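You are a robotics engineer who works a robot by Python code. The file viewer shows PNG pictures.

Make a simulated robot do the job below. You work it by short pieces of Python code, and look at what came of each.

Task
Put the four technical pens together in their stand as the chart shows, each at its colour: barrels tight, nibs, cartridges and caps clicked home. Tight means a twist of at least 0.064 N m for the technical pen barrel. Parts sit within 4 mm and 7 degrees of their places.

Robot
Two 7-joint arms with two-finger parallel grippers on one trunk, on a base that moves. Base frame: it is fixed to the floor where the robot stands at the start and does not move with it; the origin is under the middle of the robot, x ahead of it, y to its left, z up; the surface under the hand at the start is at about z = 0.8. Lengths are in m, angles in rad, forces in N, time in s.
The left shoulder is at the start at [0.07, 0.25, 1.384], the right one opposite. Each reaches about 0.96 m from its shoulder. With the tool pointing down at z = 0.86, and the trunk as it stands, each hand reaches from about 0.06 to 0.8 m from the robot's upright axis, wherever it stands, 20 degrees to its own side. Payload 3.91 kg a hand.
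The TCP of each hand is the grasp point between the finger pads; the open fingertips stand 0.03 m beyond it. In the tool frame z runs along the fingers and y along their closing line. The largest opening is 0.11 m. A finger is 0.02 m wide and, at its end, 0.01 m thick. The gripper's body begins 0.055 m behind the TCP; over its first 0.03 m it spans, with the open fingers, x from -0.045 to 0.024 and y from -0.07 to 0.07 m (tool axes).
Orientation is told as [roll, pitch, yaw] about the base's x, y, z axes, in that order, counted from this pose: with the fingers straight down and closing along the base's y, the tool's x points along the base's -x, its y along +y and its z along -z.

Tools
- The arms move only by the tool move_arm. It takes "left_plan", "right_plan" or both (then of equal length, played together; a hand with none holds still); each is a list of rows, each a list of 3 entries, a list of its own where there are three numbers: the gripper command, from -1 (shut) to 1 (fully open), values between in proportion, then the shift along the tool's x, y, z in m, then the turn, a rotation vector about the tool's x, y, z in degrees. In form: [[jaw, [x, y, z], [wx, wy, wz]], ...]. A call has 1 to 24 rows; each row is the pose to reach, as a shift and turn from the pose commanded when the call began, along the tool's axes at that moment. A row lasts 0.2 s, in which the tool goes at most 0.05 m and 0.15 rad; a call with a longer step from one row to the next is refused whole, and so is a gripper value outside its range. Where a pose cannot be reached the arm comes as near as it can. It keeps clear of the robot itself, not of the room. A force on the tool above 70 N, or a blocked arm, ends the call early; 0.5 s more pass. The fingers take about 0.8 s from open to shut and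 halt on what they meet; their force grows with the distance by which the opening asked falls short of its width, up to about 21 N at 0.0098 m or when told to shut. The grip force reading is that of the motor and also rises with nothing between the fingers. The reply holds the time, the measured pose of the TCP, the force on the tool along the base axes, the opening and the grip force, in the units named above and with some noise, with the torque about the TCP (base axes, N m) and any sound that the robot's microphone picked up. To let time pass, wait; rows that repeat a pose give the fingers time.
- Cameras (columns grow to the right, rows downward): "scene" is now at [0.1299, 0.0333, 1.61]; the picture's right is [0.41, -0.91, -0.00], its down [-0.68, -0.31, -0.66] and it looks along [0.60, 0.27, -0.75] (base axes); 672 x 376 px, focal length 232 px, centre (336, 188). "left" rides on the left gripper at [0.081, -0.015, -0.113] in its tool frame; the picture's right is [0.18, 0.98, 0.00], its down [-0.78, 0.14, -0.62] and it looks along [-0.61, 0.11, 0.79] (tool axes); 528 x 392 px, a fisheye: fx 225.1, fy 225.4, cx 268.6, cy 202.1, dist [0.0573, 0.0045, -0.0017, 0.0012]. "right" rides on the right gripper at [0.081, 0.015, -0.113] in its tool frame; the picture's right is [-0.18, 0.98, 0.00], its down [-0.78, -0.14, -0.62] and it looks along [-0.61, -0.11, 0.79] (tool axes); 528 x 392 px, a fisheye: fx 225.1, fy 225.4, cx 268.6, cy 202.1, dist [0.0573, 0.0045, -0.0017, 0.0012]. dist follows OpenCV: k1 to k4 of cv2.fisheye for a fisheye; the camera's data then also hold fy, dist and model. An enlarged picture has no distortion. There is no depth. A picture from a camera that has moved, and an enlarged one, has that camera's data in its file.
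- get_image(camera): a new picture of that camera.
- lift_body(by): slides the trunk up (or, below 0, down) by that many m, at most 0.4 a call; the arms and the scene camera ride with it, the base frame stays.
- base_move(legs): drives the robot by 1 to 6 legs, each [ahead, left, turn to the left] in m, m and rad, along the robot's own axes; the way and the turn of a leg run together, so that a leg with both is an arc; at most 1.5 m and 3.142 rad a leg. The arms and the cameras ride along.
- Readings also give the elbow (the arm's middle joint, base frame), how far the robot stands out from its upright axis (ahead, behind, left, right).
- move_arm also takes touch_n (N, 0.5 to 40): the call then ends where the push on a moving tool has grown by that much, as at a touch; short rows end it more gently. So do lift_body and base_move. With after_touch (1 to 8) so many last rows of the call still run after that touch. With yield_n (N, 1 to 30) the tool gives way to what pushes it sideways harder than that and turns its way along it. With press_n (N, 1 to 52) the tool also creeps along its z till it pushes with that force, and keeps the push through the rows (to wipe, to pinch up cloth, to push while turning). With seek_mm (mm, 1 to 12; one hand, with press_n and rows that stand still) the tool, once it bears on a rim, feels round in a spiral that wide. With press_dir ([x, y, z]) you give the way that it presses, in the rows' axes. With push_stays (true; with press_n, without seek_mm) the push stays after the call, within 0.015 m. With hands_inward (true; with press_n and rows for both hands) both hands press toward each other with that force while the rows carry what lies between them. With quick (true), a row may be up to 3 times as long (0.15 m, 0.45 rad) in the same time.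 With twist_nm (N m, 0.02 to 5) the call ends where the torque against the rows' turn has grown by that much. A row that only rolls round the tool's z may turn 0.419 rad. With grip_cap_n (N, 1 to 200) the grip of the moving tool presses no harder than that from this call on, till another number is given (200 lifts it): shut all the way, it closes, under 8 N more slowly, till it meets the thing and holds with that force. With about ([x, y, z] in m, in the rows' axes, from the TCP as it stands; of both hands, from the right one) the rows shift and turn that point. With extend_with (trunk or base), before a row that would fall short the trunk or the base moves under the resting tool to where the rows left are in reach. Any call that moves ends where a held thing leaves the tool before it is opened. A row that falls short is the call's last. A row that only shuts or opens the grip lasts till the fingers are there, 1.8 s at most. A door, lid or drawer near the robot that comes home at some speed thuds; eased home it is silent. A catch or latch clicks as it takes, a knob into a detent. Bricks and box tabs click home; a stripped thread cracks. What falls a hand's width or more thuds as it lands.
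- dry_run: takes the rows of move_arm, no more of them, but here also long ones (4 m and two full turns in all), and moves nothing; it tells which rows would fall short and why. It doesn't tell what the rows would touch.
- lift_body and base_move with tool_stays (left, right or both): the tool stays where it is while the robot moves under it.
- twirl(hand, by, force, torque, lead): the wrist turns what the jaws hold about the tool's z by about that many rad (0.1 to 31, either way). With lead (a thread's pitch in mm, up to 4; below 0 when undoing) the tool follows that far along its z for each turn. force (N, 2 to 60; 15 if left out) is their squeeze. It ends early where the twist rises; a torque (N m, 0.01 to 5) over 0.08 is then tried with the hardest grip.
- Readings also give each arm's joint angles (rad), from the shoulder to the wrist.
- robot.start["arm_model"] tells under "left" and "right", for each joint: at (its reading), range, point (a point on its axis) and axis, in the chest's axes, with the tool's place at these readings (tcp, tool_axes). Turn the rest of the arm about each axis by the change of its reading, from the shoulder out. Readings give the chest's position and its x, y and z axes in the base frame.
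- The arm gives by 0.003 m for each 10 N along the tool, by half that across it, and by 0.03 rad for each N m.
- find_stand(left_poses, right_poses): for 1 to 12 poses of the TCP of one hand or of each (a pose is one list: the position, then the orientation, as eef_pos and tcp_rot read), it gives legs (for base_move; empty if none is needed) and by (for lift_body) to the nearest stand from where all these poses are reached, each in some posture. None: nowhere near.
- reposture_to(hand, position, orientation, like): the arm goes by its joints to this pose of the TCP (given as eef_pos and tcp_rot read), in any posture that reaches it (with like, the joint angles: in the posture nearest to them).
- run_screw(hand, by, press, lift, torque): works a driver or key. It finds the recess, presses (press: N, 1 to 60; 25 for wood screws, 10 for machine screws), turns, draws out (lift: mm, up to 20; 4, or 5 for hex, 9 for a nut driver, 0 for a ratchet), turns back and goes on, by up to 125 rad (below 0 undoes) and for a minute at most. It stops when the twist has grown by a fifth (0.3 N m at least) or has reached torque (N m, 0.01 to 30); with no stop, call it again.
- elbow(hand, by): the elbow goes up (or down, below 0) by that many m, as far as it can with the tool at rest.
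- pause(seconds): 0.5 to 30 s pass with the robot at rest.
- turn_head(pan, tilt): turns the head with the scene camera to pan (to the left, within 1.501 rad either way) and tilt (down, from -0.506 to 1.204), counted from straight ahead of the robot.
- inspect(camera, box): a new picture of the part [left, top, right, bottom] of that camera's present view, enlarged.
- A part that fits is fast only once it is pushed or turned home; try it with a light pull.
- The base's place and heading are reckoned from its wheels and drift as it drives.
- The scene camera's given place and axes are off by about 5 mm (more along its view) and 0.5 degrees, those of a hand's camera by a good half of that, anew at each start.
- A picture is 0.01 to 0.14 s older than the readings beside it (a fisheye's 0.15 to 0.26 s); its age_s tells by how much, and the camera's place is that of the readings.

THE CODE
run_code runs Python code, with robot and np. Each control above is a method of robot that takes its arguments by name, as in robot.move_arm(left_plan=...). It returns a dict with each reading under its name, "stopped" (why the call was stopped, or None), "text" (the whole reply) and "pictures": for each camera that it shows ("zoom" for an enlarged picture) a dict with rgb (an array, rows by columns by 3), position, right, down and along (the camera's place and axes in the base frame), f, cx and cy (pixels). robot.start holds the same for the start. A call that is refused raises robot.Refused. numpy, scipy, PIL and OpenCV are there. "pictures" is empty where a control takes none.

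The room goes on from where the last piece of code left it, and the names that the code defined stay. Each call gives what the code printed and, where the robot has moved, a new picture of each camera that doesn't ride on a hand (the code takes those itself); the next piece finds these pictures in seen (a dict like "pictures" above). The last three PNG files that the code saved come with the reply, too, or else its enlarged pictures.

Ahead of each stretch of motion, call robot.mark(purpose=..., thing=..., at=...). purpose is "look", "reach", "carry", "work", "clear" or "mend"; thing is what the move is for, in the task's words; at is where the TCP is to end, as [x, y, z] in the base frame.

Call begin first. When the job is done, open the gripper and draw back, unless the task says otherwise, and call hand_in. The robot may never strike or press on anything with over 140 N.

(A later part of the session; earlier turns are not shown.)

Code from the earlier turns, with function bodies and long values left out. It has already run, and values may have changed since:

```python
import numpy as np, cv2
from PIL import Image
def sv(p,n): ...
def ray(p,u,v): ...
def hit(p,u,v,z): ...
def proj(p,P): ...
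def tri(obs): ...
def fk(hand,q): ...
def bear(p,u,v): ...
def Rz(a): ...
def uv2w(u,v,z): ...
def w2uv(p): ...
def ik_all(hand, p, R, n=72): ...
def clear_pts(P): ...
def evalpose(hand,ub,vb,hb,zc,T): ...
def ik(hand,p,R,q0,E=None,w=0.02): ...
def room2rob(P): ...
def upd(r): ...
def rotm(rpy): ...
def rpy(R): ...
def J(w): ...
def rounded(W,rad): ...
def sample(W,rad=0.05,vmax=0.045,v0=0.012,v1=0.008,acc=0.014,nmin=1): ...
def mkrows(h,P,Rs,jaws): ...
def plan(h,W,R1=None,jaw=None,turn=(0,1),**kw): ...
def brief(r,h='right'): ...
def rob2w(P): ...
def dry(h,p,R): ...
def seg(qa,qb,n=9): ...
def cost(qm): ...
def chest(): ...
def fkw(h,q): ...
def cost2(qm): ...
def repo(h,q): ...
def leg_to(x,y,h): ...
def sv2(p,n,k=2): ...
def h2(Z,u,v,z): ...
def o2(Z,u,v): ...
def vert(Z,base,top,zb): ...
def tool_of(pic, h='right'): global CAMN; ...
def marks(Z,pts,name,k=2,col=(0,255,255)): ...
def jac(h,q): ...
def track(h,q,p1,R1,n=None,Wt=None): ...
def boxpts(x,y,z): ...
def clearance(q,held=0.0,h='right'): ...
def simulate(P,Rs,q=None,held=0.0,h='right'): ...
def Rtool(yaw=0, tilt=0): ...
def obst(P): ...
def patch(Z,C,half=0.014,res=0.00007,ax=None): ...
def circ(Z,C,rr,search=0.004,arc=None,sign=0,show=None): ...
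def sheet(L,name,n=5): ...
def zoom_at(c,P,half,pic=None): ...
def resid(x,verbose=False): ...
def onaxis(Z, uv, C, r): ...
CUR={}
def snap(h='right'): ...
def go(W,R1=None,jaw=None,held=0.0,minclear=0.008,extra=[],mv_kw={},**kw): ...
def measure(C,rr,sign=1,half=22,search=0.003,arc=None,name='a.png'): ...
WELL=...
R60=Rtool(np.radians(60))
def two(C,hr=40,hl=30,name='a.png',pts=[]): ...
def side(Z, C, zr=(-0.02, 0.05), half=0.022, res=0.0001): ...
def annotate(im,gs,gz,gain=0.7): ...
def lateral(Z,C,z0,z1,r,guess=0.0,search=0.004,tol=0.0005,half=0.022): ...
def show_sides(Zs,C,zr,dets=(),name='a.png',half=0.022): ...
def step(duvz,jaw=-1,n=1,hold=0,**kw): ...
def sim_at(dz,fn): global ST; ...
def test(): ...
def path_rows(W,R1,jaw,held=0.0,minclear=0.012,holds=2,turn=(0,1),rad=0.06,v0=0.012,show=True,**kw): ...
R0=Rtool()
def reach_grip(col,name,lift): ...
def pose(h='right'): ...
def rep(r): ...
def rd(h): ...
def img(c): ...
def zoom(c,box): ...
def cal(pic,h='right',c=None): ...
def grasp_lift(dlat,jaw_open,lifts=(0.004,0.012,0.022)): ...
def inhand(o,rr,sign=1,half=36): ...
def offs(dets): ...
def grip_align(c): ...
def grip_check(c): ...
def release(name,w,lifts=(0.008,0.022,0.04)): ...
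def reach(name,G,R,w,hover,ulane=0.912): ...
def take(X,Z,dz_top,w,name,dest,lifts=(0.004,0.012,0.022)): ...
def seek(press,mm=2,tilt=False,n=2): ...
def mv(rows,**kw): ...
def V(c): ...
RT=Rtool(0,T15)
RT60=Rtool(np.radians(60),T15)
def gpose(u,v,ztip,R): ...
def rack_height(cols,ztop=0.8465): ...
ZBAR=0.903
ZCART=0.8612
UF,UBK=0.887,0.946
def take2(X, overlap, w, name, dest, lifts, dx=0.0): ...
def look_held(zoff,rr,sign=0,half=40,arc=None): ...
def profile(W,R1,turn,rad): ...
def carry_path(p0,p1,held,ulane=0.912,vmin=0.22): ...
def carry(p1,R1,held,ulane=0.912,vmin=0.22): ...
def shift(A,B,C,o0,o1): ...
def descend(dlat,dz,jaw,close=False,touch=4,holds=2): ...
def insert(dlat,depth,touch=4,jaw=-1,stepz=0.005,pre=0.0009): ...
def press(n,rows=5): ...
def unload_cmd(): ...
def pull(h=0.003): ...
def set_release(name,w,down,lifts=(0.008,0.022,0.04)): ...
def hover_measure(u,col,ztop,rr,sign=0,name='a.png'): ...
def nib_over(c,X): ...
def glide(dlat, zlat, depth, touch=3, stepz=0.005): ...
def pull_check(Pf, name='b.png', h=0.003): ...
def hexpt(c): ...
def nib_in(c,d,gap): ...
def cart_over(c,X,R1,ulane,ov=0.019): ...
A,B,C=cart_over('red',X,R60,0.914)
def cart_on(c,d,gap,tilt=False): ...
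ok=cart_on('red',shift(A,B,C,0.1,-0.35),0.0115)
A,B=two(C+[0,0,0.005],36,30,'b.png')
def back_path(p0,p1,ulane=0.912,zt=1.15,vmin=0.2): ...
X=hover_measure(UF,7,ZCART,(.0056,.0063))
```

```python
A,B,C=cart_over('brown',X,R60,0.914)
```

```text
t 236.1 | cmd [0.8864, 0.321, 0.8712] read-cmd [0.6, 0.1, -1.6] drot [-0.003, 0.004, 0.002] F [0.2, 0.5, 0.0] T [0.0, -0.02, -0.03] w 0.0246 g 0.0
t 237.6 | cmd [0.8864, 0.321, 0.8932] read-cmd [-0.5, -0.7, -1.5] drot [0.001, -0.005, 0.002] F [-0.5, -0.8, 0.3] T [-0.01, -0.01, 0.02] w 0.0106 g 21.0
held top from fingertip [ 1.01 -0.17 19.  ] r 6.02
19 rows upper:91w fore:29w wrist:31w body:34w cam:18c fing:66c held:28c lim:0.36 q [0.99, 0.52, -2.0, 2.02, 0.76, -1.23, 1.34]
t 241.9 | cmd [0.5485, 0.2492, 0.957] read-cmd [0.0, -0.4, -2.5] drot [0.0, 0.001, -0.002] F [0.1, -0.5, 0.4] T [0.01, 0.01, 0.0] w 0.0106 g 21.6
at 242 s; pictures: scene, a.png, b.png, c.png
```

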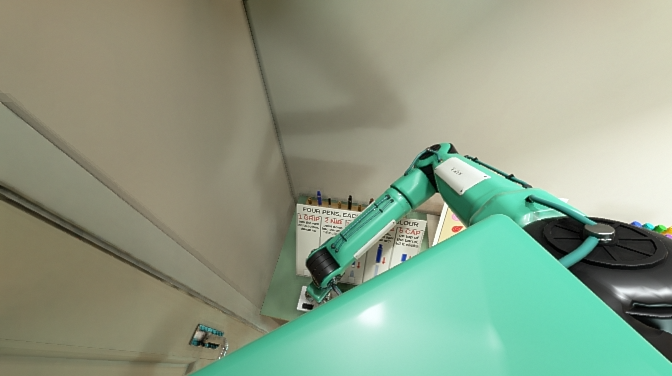

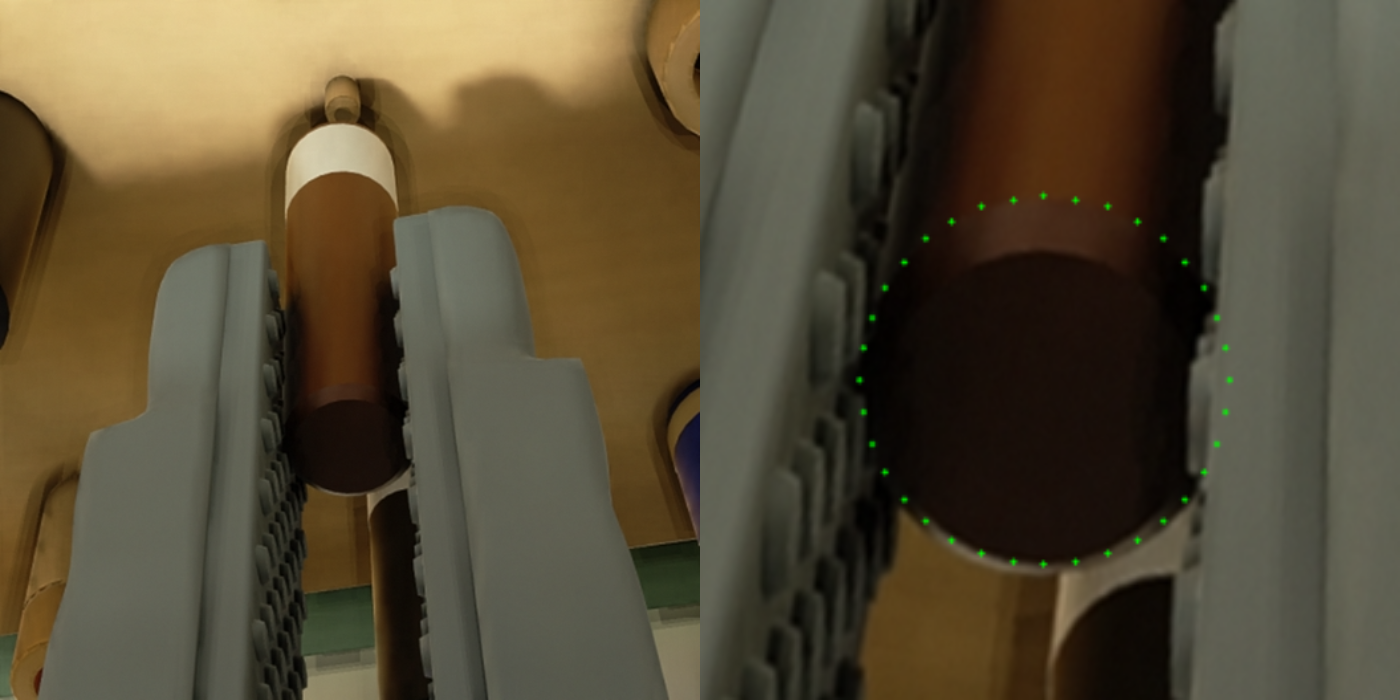

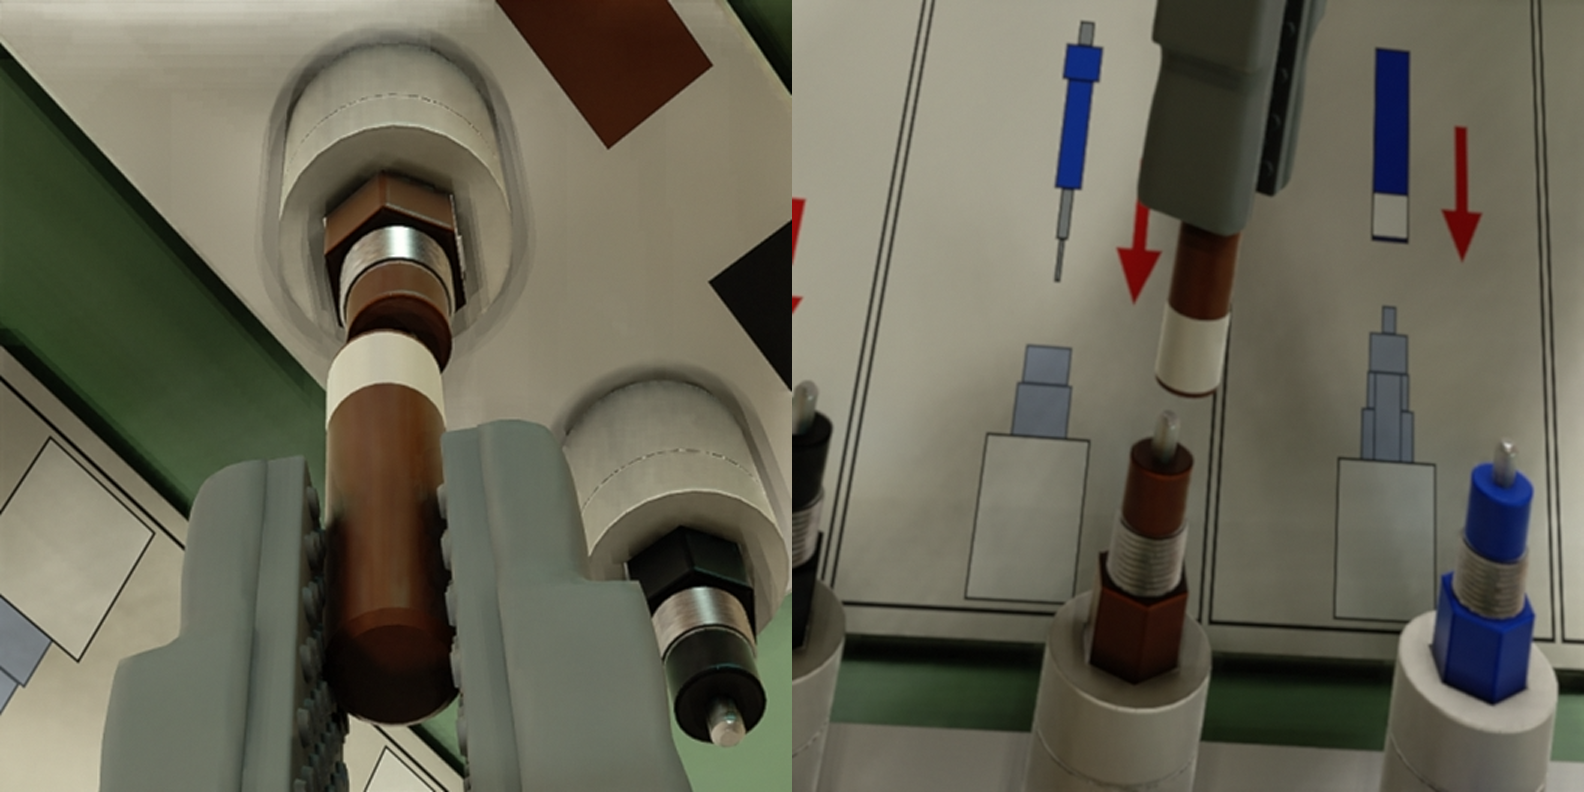

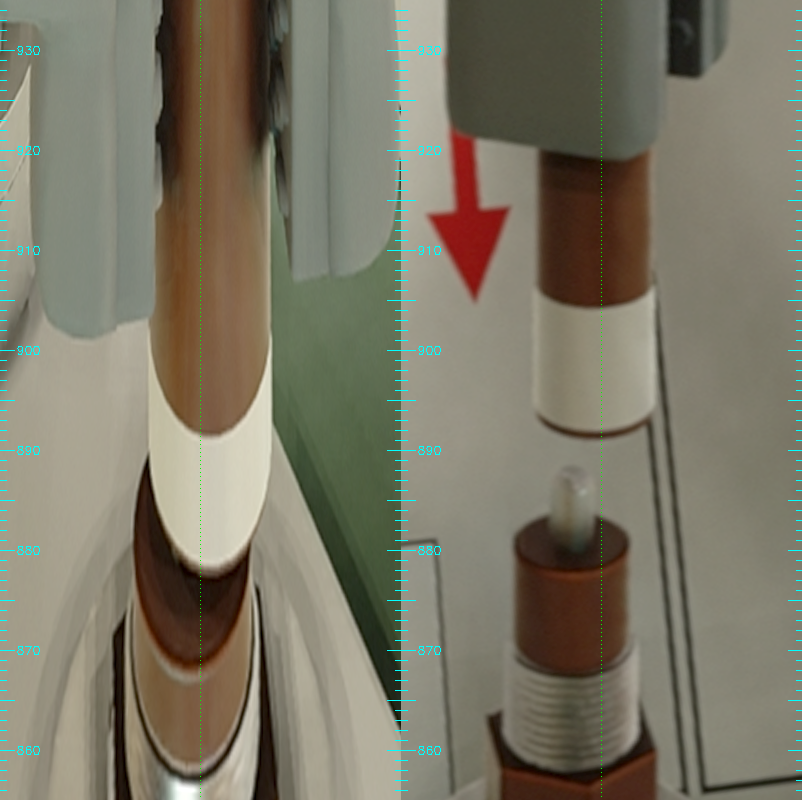

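```python
ok=cart_on('brown',0.9*shift(A,B,C,1.75,2.2),0.0125); assert ok
assert pull_check(hexpt('brown'))
r=set_release('brown cartridge',0.025,0.0033)
r=reach('blue cartridge',gpose(UBK,V(2),ZCART-0.016,RT),RT,0.025,0.029,ulane=0.934)
X=hover_measure(UBK,2,ZCART,(.0056,.0063))
```

```text
shift [-0.42  2.32  0.  ]
t 244.0 | cmd [0.5481, 0.2513, 0.9509] read-cmd [-1.6, -1.5, -2.5] drot [-0.001, 0.002, -0.002] F [-0.4, -0.2, 0.3] T [-0.03, -0.01, -0.02] w 0.0106 g 21.5
   >> stopped in row 8 (right hand): the force on the tool changed by as much as was asked; the commanded pose now lies on the row's line, as far along as the tool got
went 6.1
t 248.8 | cmd [0.549, 0.2515, 0.9432] read-cmd [0.0, 0.0, 0.0] drot [0.0, 0.0, 0.0] F [-0.5, -1.4, 2.1] T [-0.06, 0.02, 0.0] w 0.0106 g 20.3
   >> the right tool went since the first touch: [0.0011, 0.0005, -0.0037]
   >> heard: snap
   >> stopped in row 2 (right hand): it sank and bears again, or is held from two sides; the commanded pose is now the measured one
t 249.8 | cmd [0.549, 0.2515, 0.9472] read-cmd [0.4, -0.6, -0.9] drot [0.001, -0.002, 0.0] F [0.0, 0.1, 0.4] T [-0.07, -0.01, 0.04] w 0.0106 g 20.7
part beneath slid in the picture by [ 0.   -0.34] mm, match 0.92
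t 251.4 | cmd [0.549, 0.2515, 0.9839] read-cmd [0.8, -0.5, -0.2] drot [0.001, -0.002, 0.0] F [0.5, 0.0, 0.3] T [0.01, 0.03, 0.03] w 0.0249 g 0.0
20 rows upper:105w fore:54w wrist:35w body:25w cam:20c fing:37w held:41w lim:0.21 q [0.97, 0.96, -1.81, 1.43, 0.89, -0.78, 1.53]
t 256.5 | cmd [0.9382, 0.0923, 0.9032] read-cmd [0.8, -0.8, 0.4] drot [0.003, -0.002, 0.001] F [-0.4, -0.2, -0.8] T [-0.02, 0.0, 0.02] w 0.0249 g 0.0
[[0.8875, 0.0457, 0.8463], [0.8873, 0.1848, 0.8463]] scale 0.9976 -> rack is higher than assumed by -0.33 mm
top [0.9456 0.0922 0.8609] r 6.0 score 0.87 from fingertip [ -1.3   0.6 -13.8]
at 257 s; pictures: scene, b.png, a.png
```

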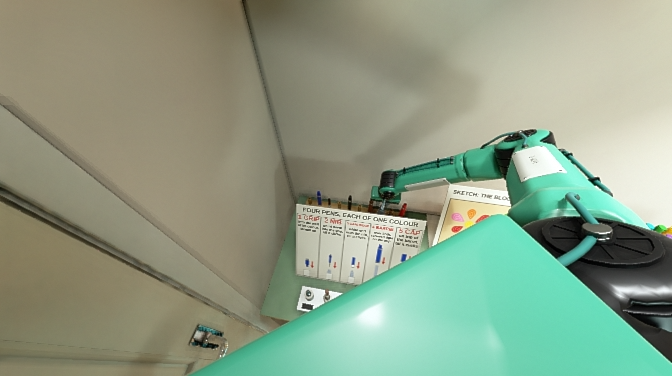

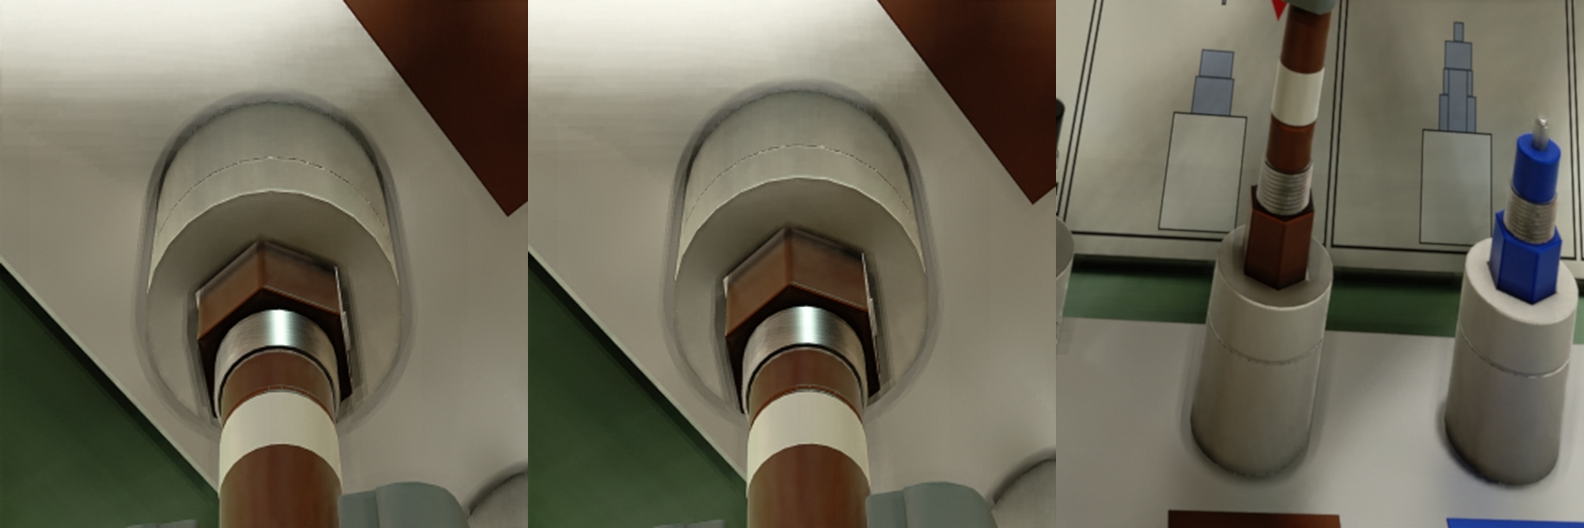

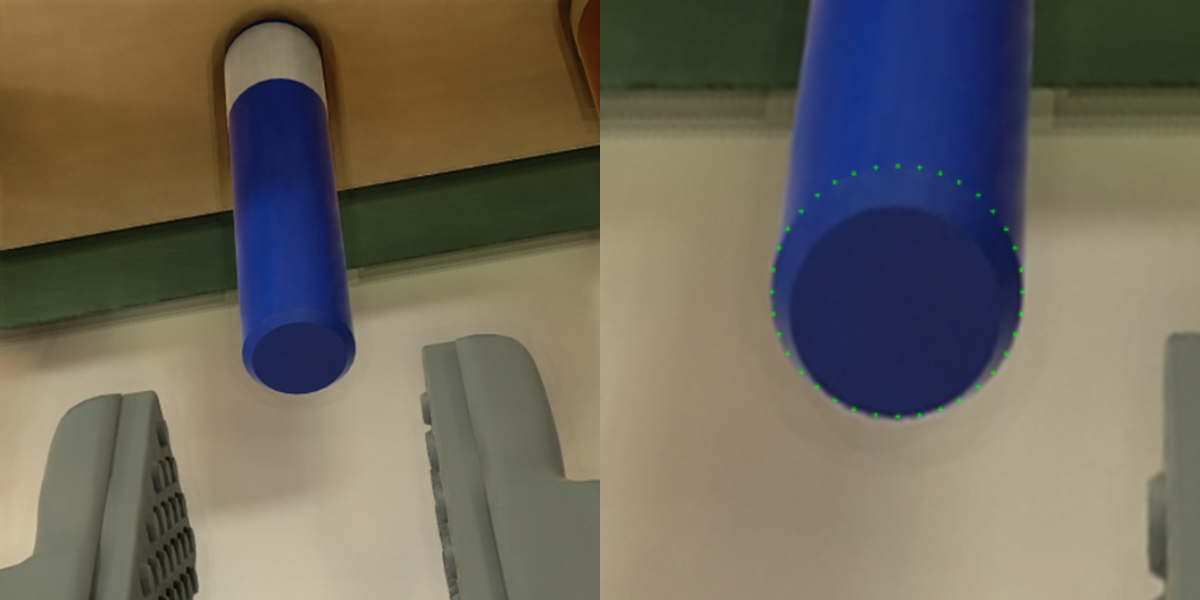

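```python
A,B,C=cart_over('blue',X,RT60,0.935,ov=0.016)
```

```text
t 258.3 | cmd [0.937, 0.0929, 0.8734] read-cmd [-1.0, -0.2, 0.5] drot [0.003, -0.002, 0.001] F [-0.5, -0.1, 0.8] T [-0.03, -0.01, 0.01] w 0.0249 g 0.1
t 259.8 | cmd [0.937, 0.0929, 0.8954] read-cmd [-0.8, 1.0, 0.6] drot [0.003, -0.002, 0.001] F [-0.2, 1.2, -0.2] T [-0.01, -0.02, -0.03] w 0.0106 g 21.3
held top from fingertip [ 1.63 -0.18 16.  ] r 5.1
20 rows upper:105w fore:53w wrist:35w body:25w cam:23c fing:37w held:29c lim:0.12 q [0.88, 0.73, -2.1, 2.21, 0.22, -1.21, 1.51]
t 264.9 | cmd [0.5446, 0.1765, 0.959] read-cmd [-0.6, -1.2, 1.1] drot [-0.001, -0.004, 0.002] F [-0.9, 0.5, -0.3] T [-0.02, 0.02, 0.0] w 0.0106 g 21.4
at 265 s; pictures: scene, a.png, b.png, c.png
```

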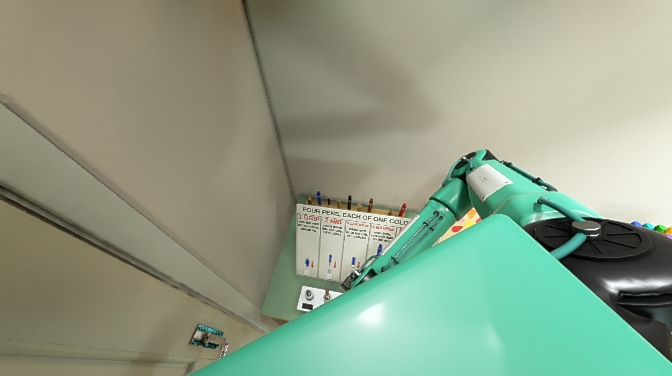

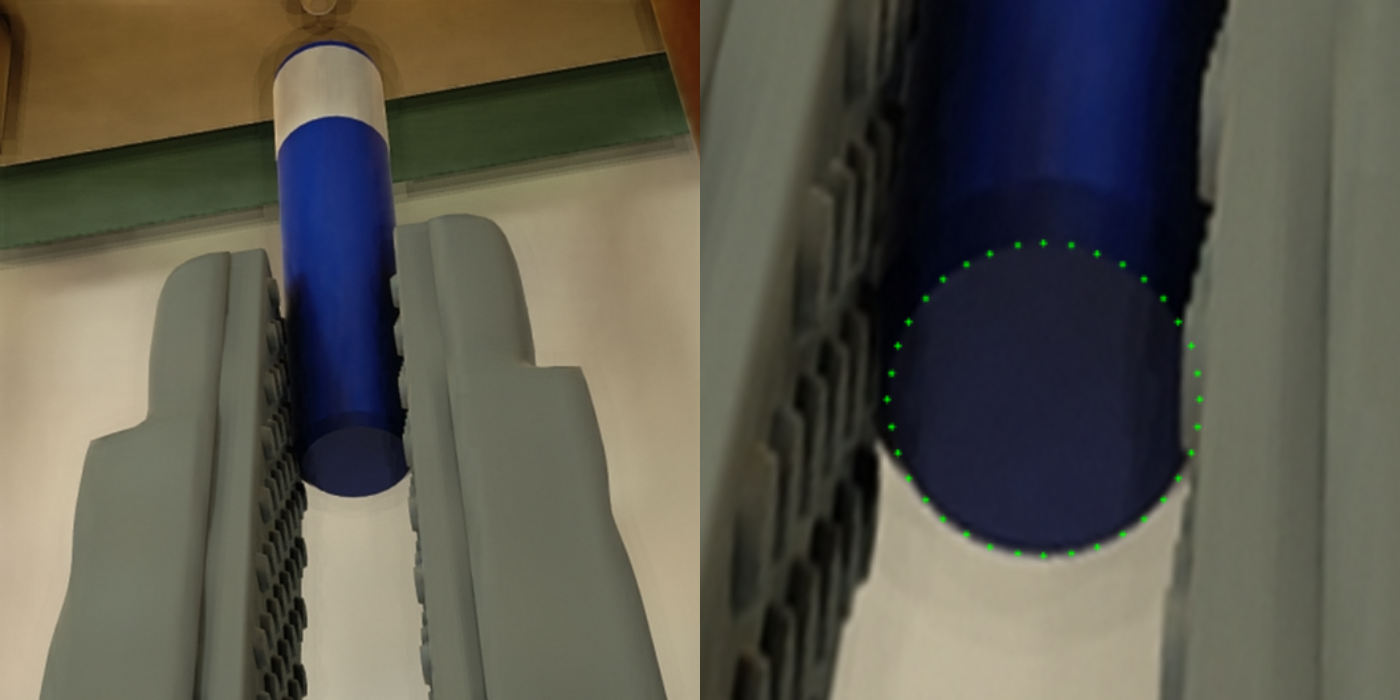

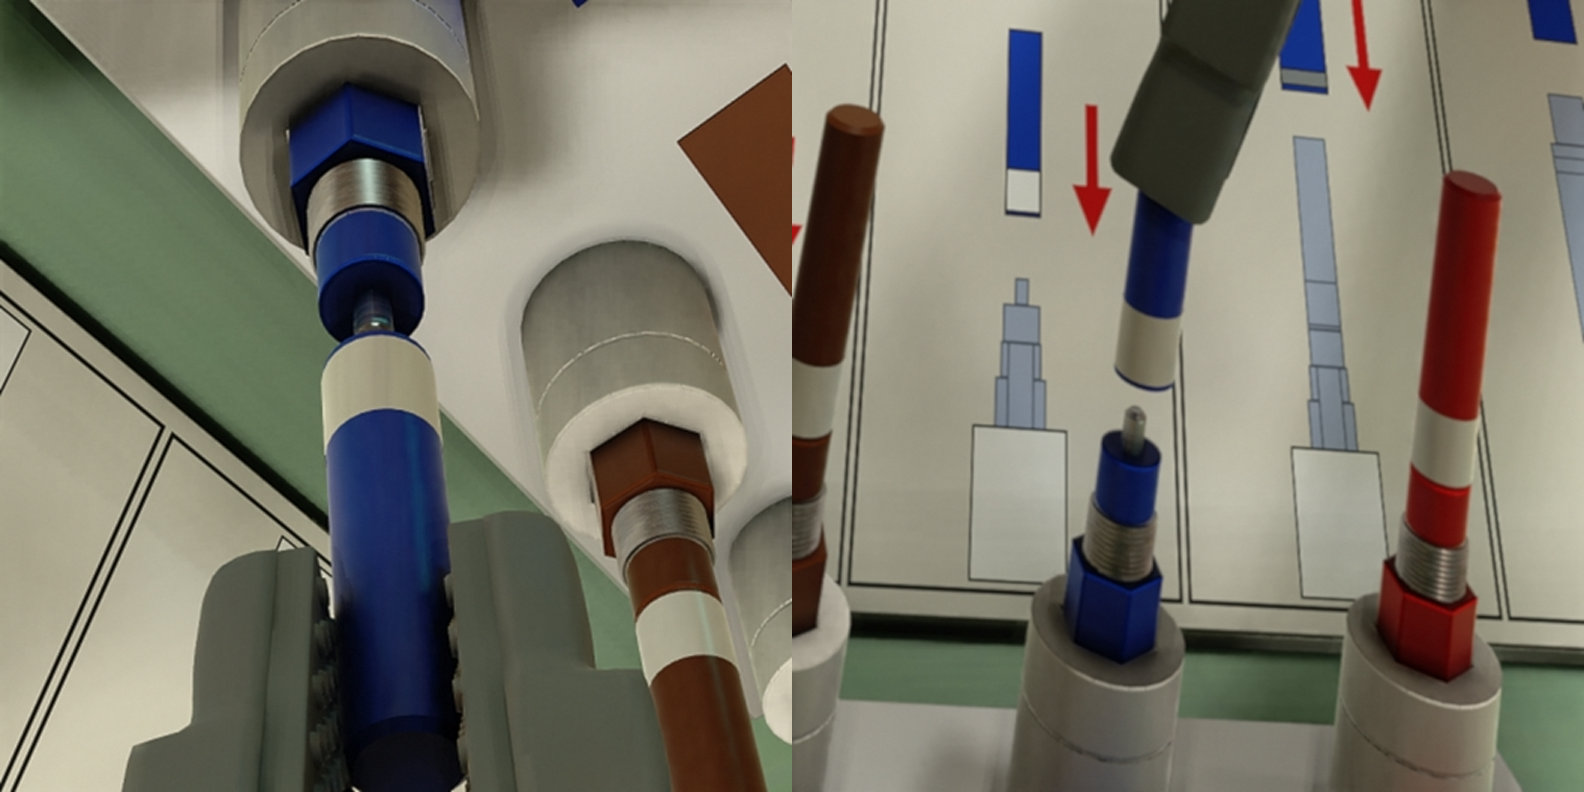

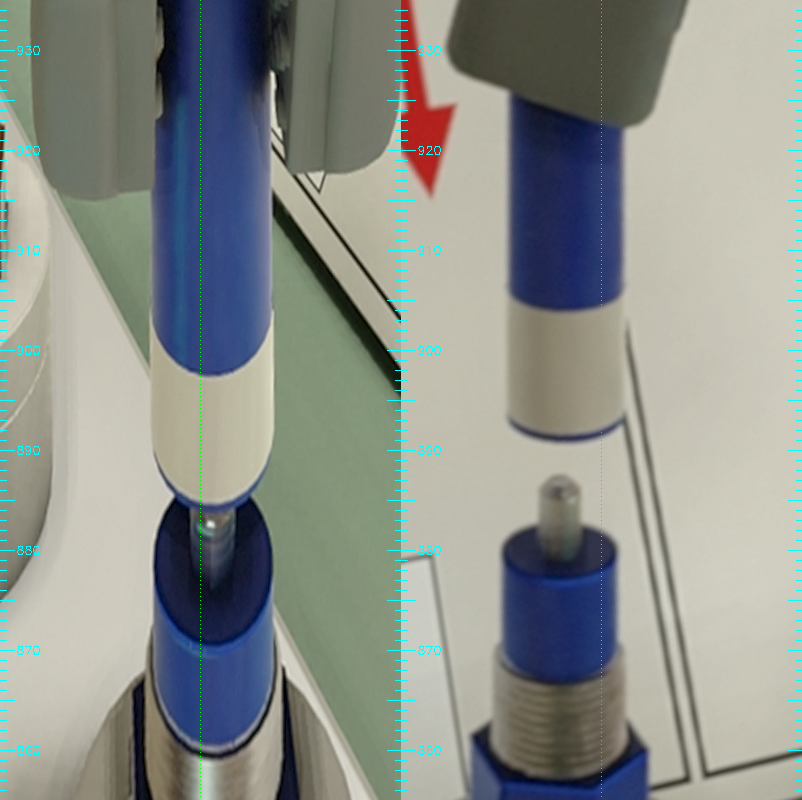

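```python
ok=cart_on('blue',shift(A,B,C,-0.1,0.65),0.013); assert ok
assert pull_check(hexpt('blue'))
r=set_release('blue cartridge',0.025,0.0033)
r=reach('black cartridge',gpose(UBK,V(7),ZCART-0.016,RT),RT,0.025,0.029,ulane=0.934)
X=hover_measure(UBK,7,ZCART,(.0056,.0063))
```

```text
shift [0.48 0.51 0.  ]
t 266.9 | cmd [0.5451, 0.177, 0.9517] read-cmd [0.2, -0.7, 1.1] drot [-0.001, -0.004, 0.002] F [0.6, 0.0, 0.0] T [0.0, -0.01, 0.02] w 0.0106 g 20.7
   >> stopped in row 7 (right hand): the force on the tool changed by as much as was asked; the commanded pose now lies on the row's line, as far along as the tool got
went 7.3
t 270.7 | cmd [0.5436, 0.1778, 0.9469] read-cmd [0.0, 0.0, 0.0] drot [0.0, 0.0, 0.0] F [0.4, -0.8, 2.8] T [-0.03, 0.06, 0.01] w 0.0106 g 21.4
   >> the right tool went since the first touch: [-0.0002, 0.0009, -0.0037]
   >> heard: snap
   >> stopped in row 2 (right hand): it sank and bears again, or is held from two sides; the commanded pose is now the measured one
t 271.7 | cmd [0.5436, 0.1778, 0.9509] read-cmd [1.2, -1.3, -0.4] drot [0.0, 0.0, 0.0] F [-0.3, -0.1, -0.2] T [-0.03, 0.03, 0.02] w 0.0106 g 20.8
part beneath slid in the picture by [-0.12  0.  ] mm, match 0.98
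t 273.4 | cmd [0.5436, 0.1778, 0.9876] read-cmd [2.3, 0.1, -0.5] drot [-0.002, 0.001, 0.0] F [0.3, 0.1, -0.3] T [0.0, 0.0, 0.01] w 0.0247 g 0.0
19 rows upper:97w fore:50w wrist:31w body:22w cam:23c fing:33w held:38w lim:0.14 q [1.0, 0.47, -1.68, 1.02, 0.98, -0.96, 1.47]
t 277.7 | cmd [0.9382, 0.3223, 0.9032] read-cmd [1.4, -0.8, -2.6] drot [0.004, 0.005, -0.002] F [-1.0, -0.3, -0.1] T [-0.01, -0.05, -0.01] w 0.0247 g 0.0
[[0.8851, 0.2772, 0.8463], [0.8851, 0.4143, 0.8463]] scale 0.983 -> rack is higher than assumed by -2.42 mm
top [0.9439 0.3228 0.8588] r 5.98 score 1.04 from fingertip [ -3.3   1.2 -12.8]
at 278 s; pictures: scene, b.png, a.png
```

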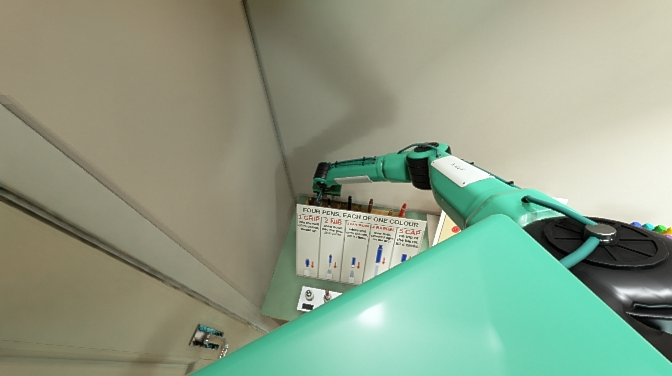

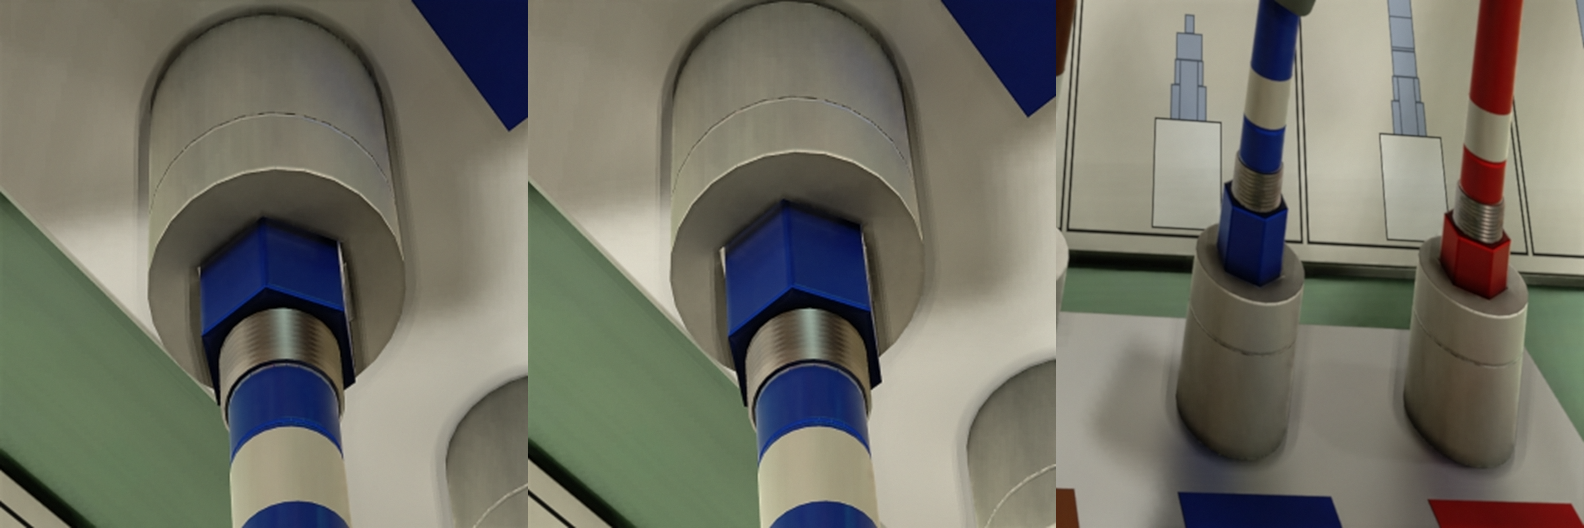

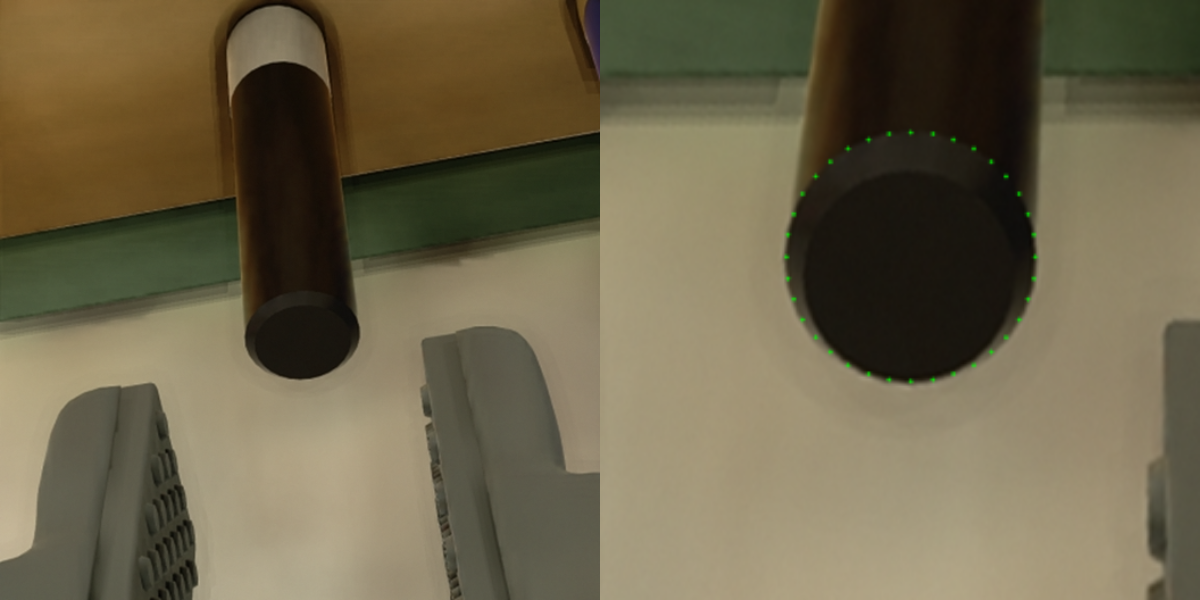

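```python
A,B,C=cart_over('black',X,RT60,0.935,ov=0.016)
```

```text
t 279.6 | cmd [0.935, 0.3235, 0.8744] read-cmd [1.5, -0.5, -1.4] drot [0.004, 0.005, -0.002] F [-0.7, -0.2, -0.5] T [0.02, -0.03, 0.02] w 0.0247 g 0.0
t 281.0 | cmd [0.935, 0.3235, 0.8964] read-cmd [0.8, -1.0, -0.6] drot [0.002, 0.005, -0.004] F [-0.2, -1.0, 0.6] T [0.03, 0.01, -0.06] w 0.0109 g 20.4
held top from fingertip [ 1.13 -0.27 16.  ] r 5.73
19 rows upper:89w fore:53w wrist:34w body:25w cam:23c fing:36w held:30c lim:0.34 q [0.98, 0.45, -2.01, 2.0, 0.48, -1.22, 1.49]
t 285.3 | cmd [0.5446, 0.3085, 0.959] read-cmd [1.1, 0.0, -1.0] drot [-0.001, 0.0, -0.004] F [0.4, 0.5, -0.2] T [-0.04, -0.02, -0.02] w 0.0109 g 21.0
at 285 s; pictures: scene, a.png, b.png, c.png
```

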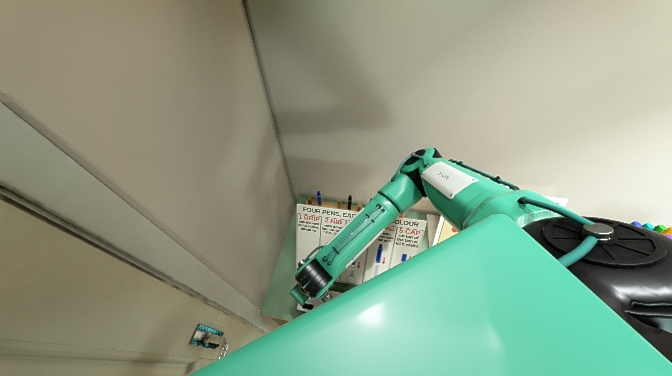

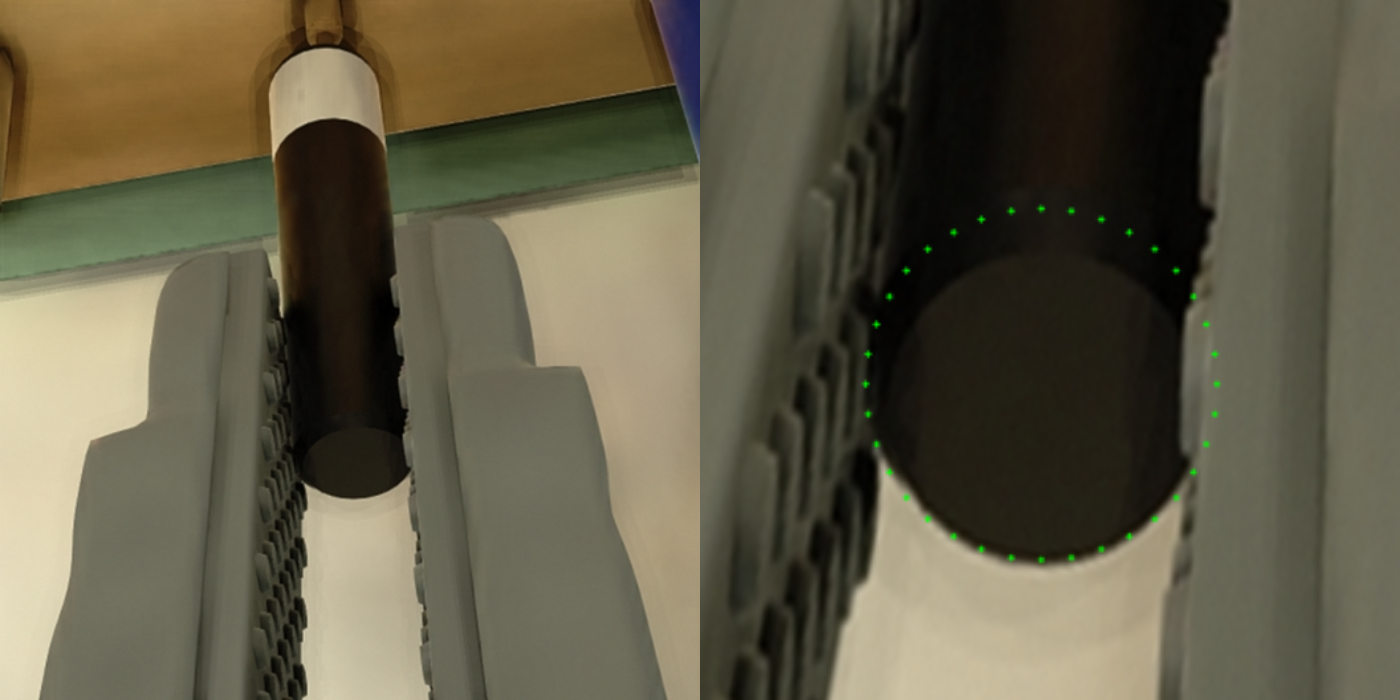

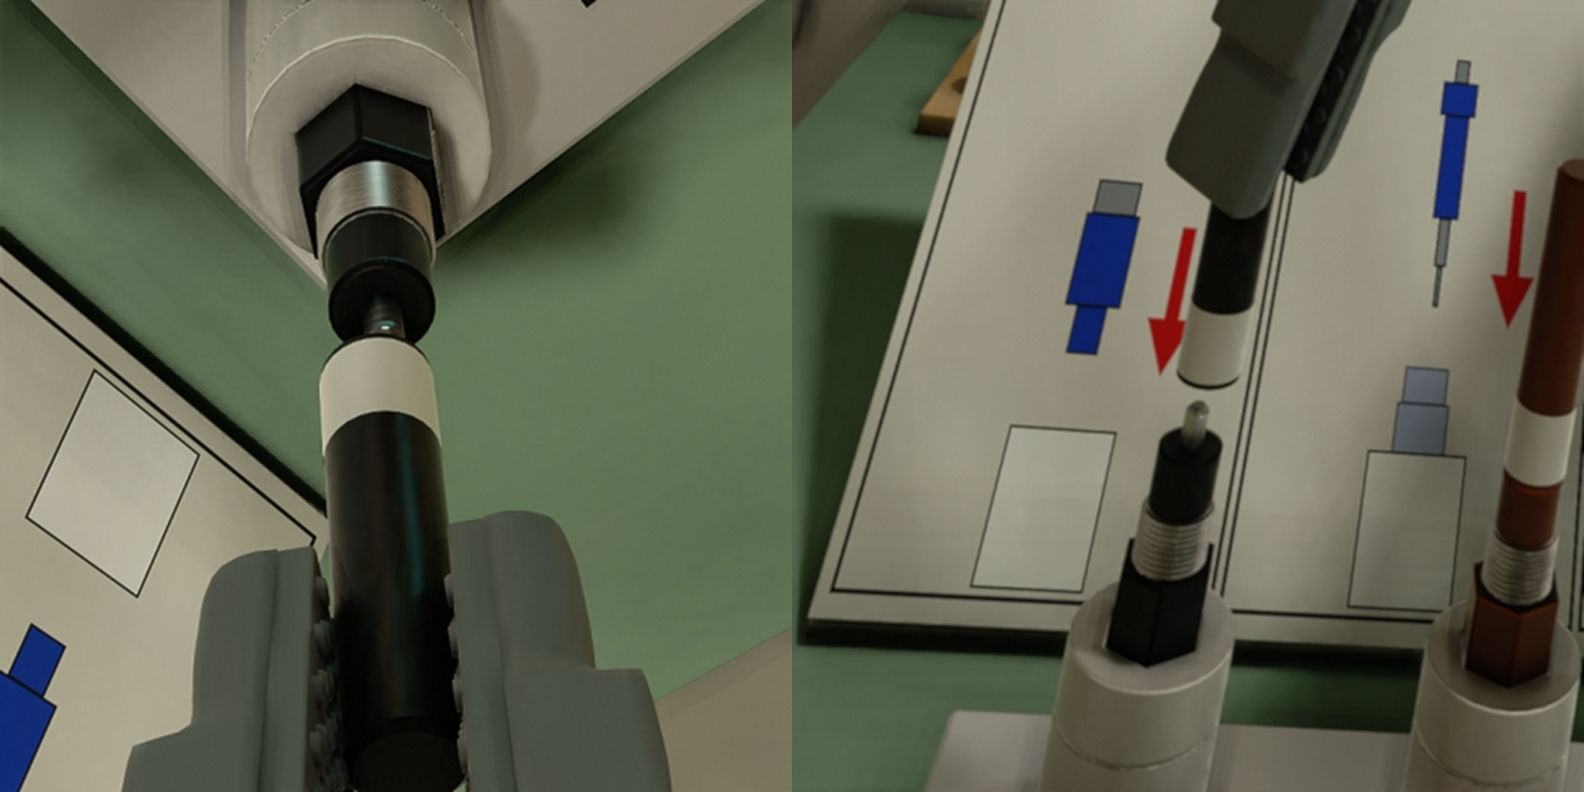

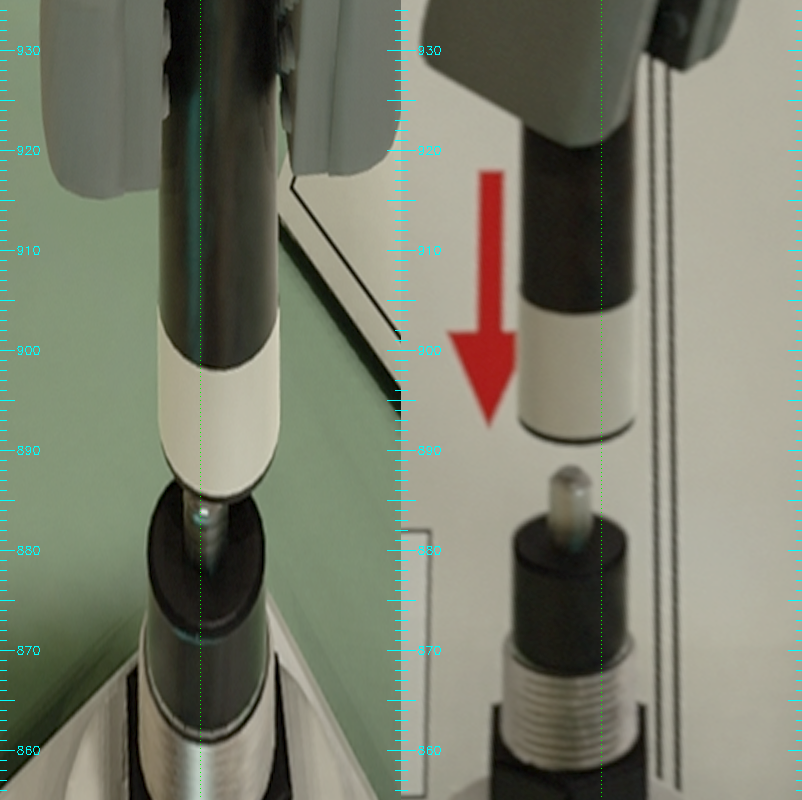

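```python
ok=cart_on('black',0.9*shift(A,B,C,1.3,0.7),0.012); assert ok
assert pull_check(hexpt('black'))
r=set_release('black cartridge',0.03,0.0033)
OVB=0.032
r=reach('black barrel',gpose(UBK,V(5),ZBAR-OVB,RT),RT,0.03,0.044,ulane=0.935)
X=hover_measure(UBK,5,ZBAR,(.0058,.0068))
Zb=cal(zoom_at('right',uv2w(UBK,V(5),0.86),60,CUR['right'])); show_sides((Zb,),X,(-0.105,0.012),name='c.png')
```

```text
shift [-1.1  0.7  0. ]
t 287.2 | cmd [0.5436, 0.3091, 0.9524] read-cmd [1.0, -0.2, -1.0] drot [-0.001, 0.0, -0.004] F [-0.4, 0.0, -0.2] T [0.02, 0.02, 0.0] w 0.0109 g 20.9
   >> stopped in row 7 (right hand): the force on the tool changed by as much as was asked; the commanded pose now lies on the row's line, as far along as the tool got
went 6.6
t 290.4 | cmd [0.5441, 0.3101, 0.9467] read-cmd [0.0, 0.0, 0.0] drot [0.0, 0.0, 0.0] F [-0.2, -2.0, 2.9] T [-0.06, 0.04, 0.0] w 0.0109 g 20.7
   >> the right tool went since the first touch: [-0.0005, 0.0005, -0.0038]
   >> heard: snap
   >> stopped in row 2 (right hand): it sank and bears again, or is held from two sides; the commanded pose is now the measured one
t 291.3 | cmd [0.5441, 0.3101, 0.9507] read-cmd [0.3, -0.8, -0.2] drot [0.004, -0.003, -0.0] F [-0.2, 0.2, 0.5] T [-0.01, -0.02, 0.01] w 0.0109 g 20.9
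part beneath slid in the picture by [0.   0.23] mm, match 0.77
t 293.0 | cmd [0.5441, 0.3101, 0.9874] read-cmd [-0.4, -1.0, 0.1] drot [0.005, -0.001, 0.0] F [-0.2, -0.2, 0.3] T [-0.01, -0.02, -0.01] w 0.0297 g 0.0
19 rows upper:98w fore:53w wrist:34w body:25w cam:21c fing:36w held:41w lim:0.30 q [1.02, 0.75, -1.68, 1.37, 0.93, -1.0, 1.53]
t 297.3 | cmd [0.9382, 0.2303, 0.944] read-cmd [0.7, -2.6, -2.0] drot [0.005, -0.001, 0.003] F [0.0, 1.0, 0.6] T [-0.02, 0.01, 0.0] w 0.0297 g 0.1
[[0.8865, 0.1844, 0.8463], [0.8865, 0.2766, 0.8463]] scale 0.9918 -> rack is higher than assumed by -1.49 mm
top [0.945  0.2306 0.9015] r 6.23 score 0.98 from fingertip [ -1.7   2.7 -11.5]
at 297 s; pictures: scene, b.png, a.png, c.png
```

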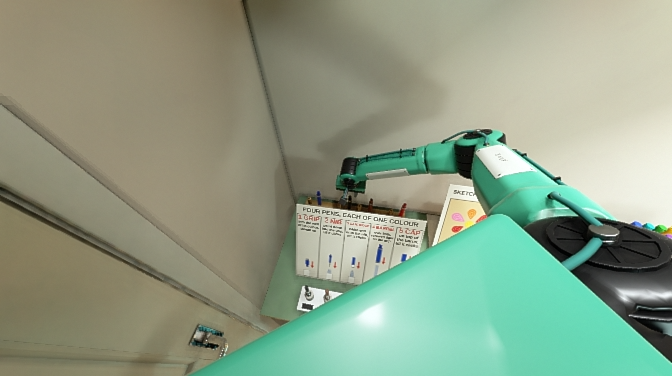

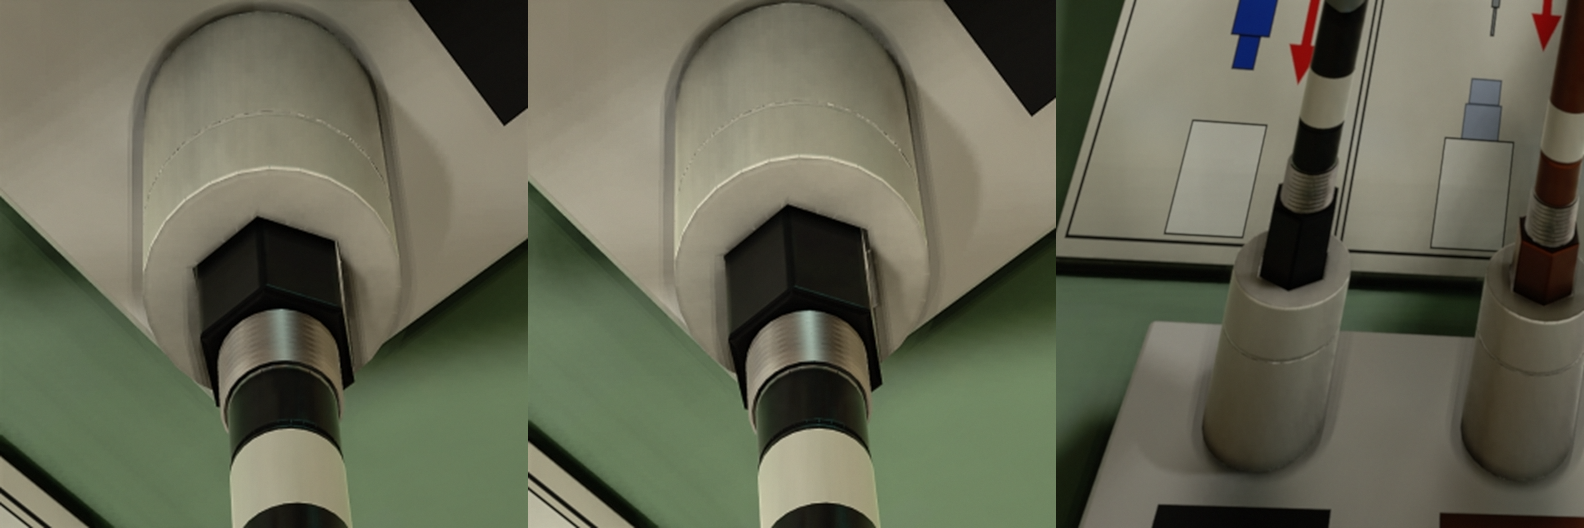

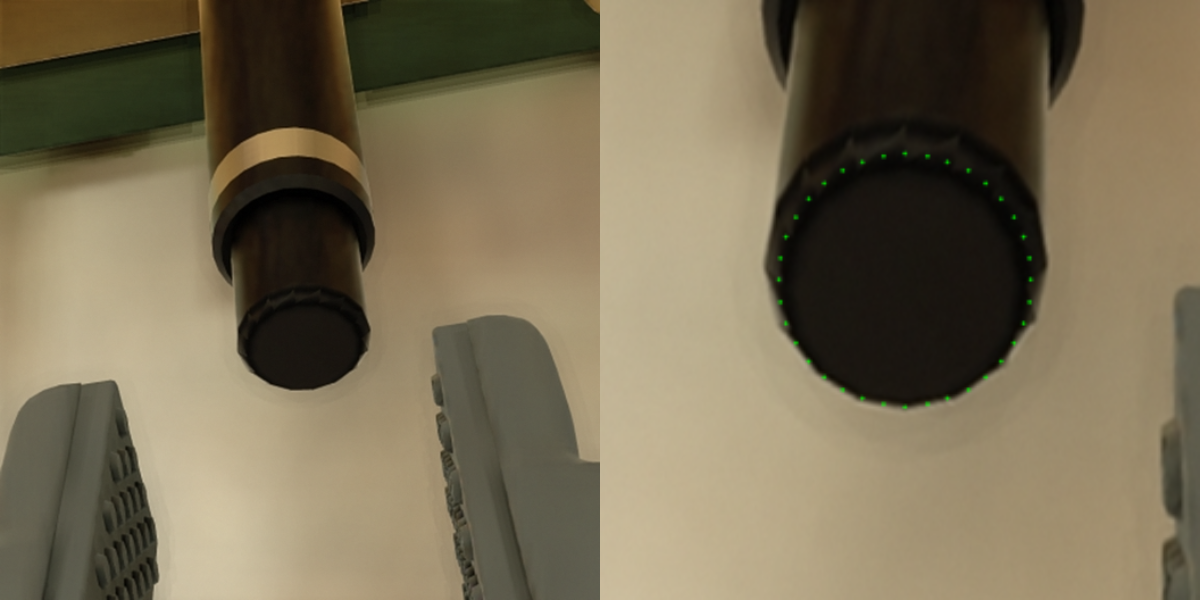

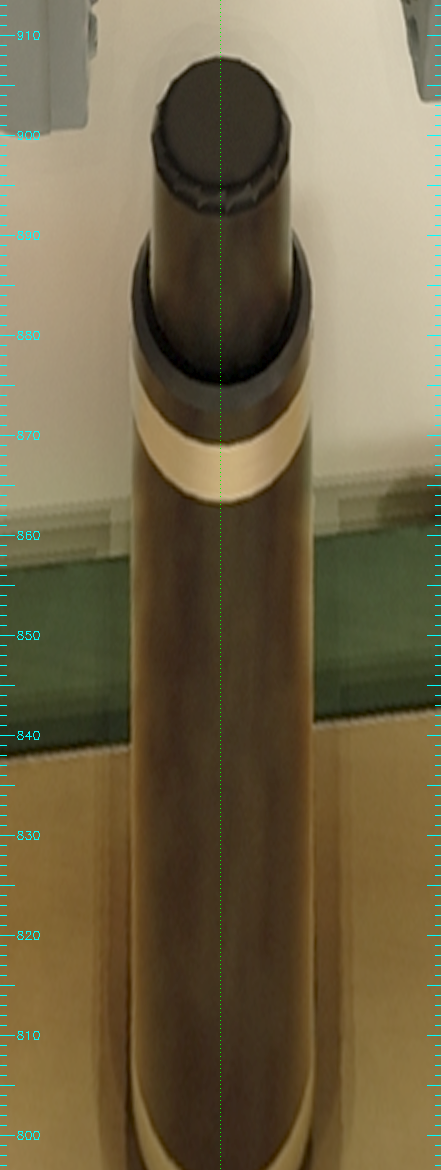

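```python
snap('right'); Image.fromarray(CUR['right']['rgb']).save('a.png')
Z=zoom_at('right',X-[0,0,0.03],60,CUR['right']); Image.fromarray(Z['rgb']).save('b.png')
```

```text
at 297 s; pictures: a.png, b.png
```

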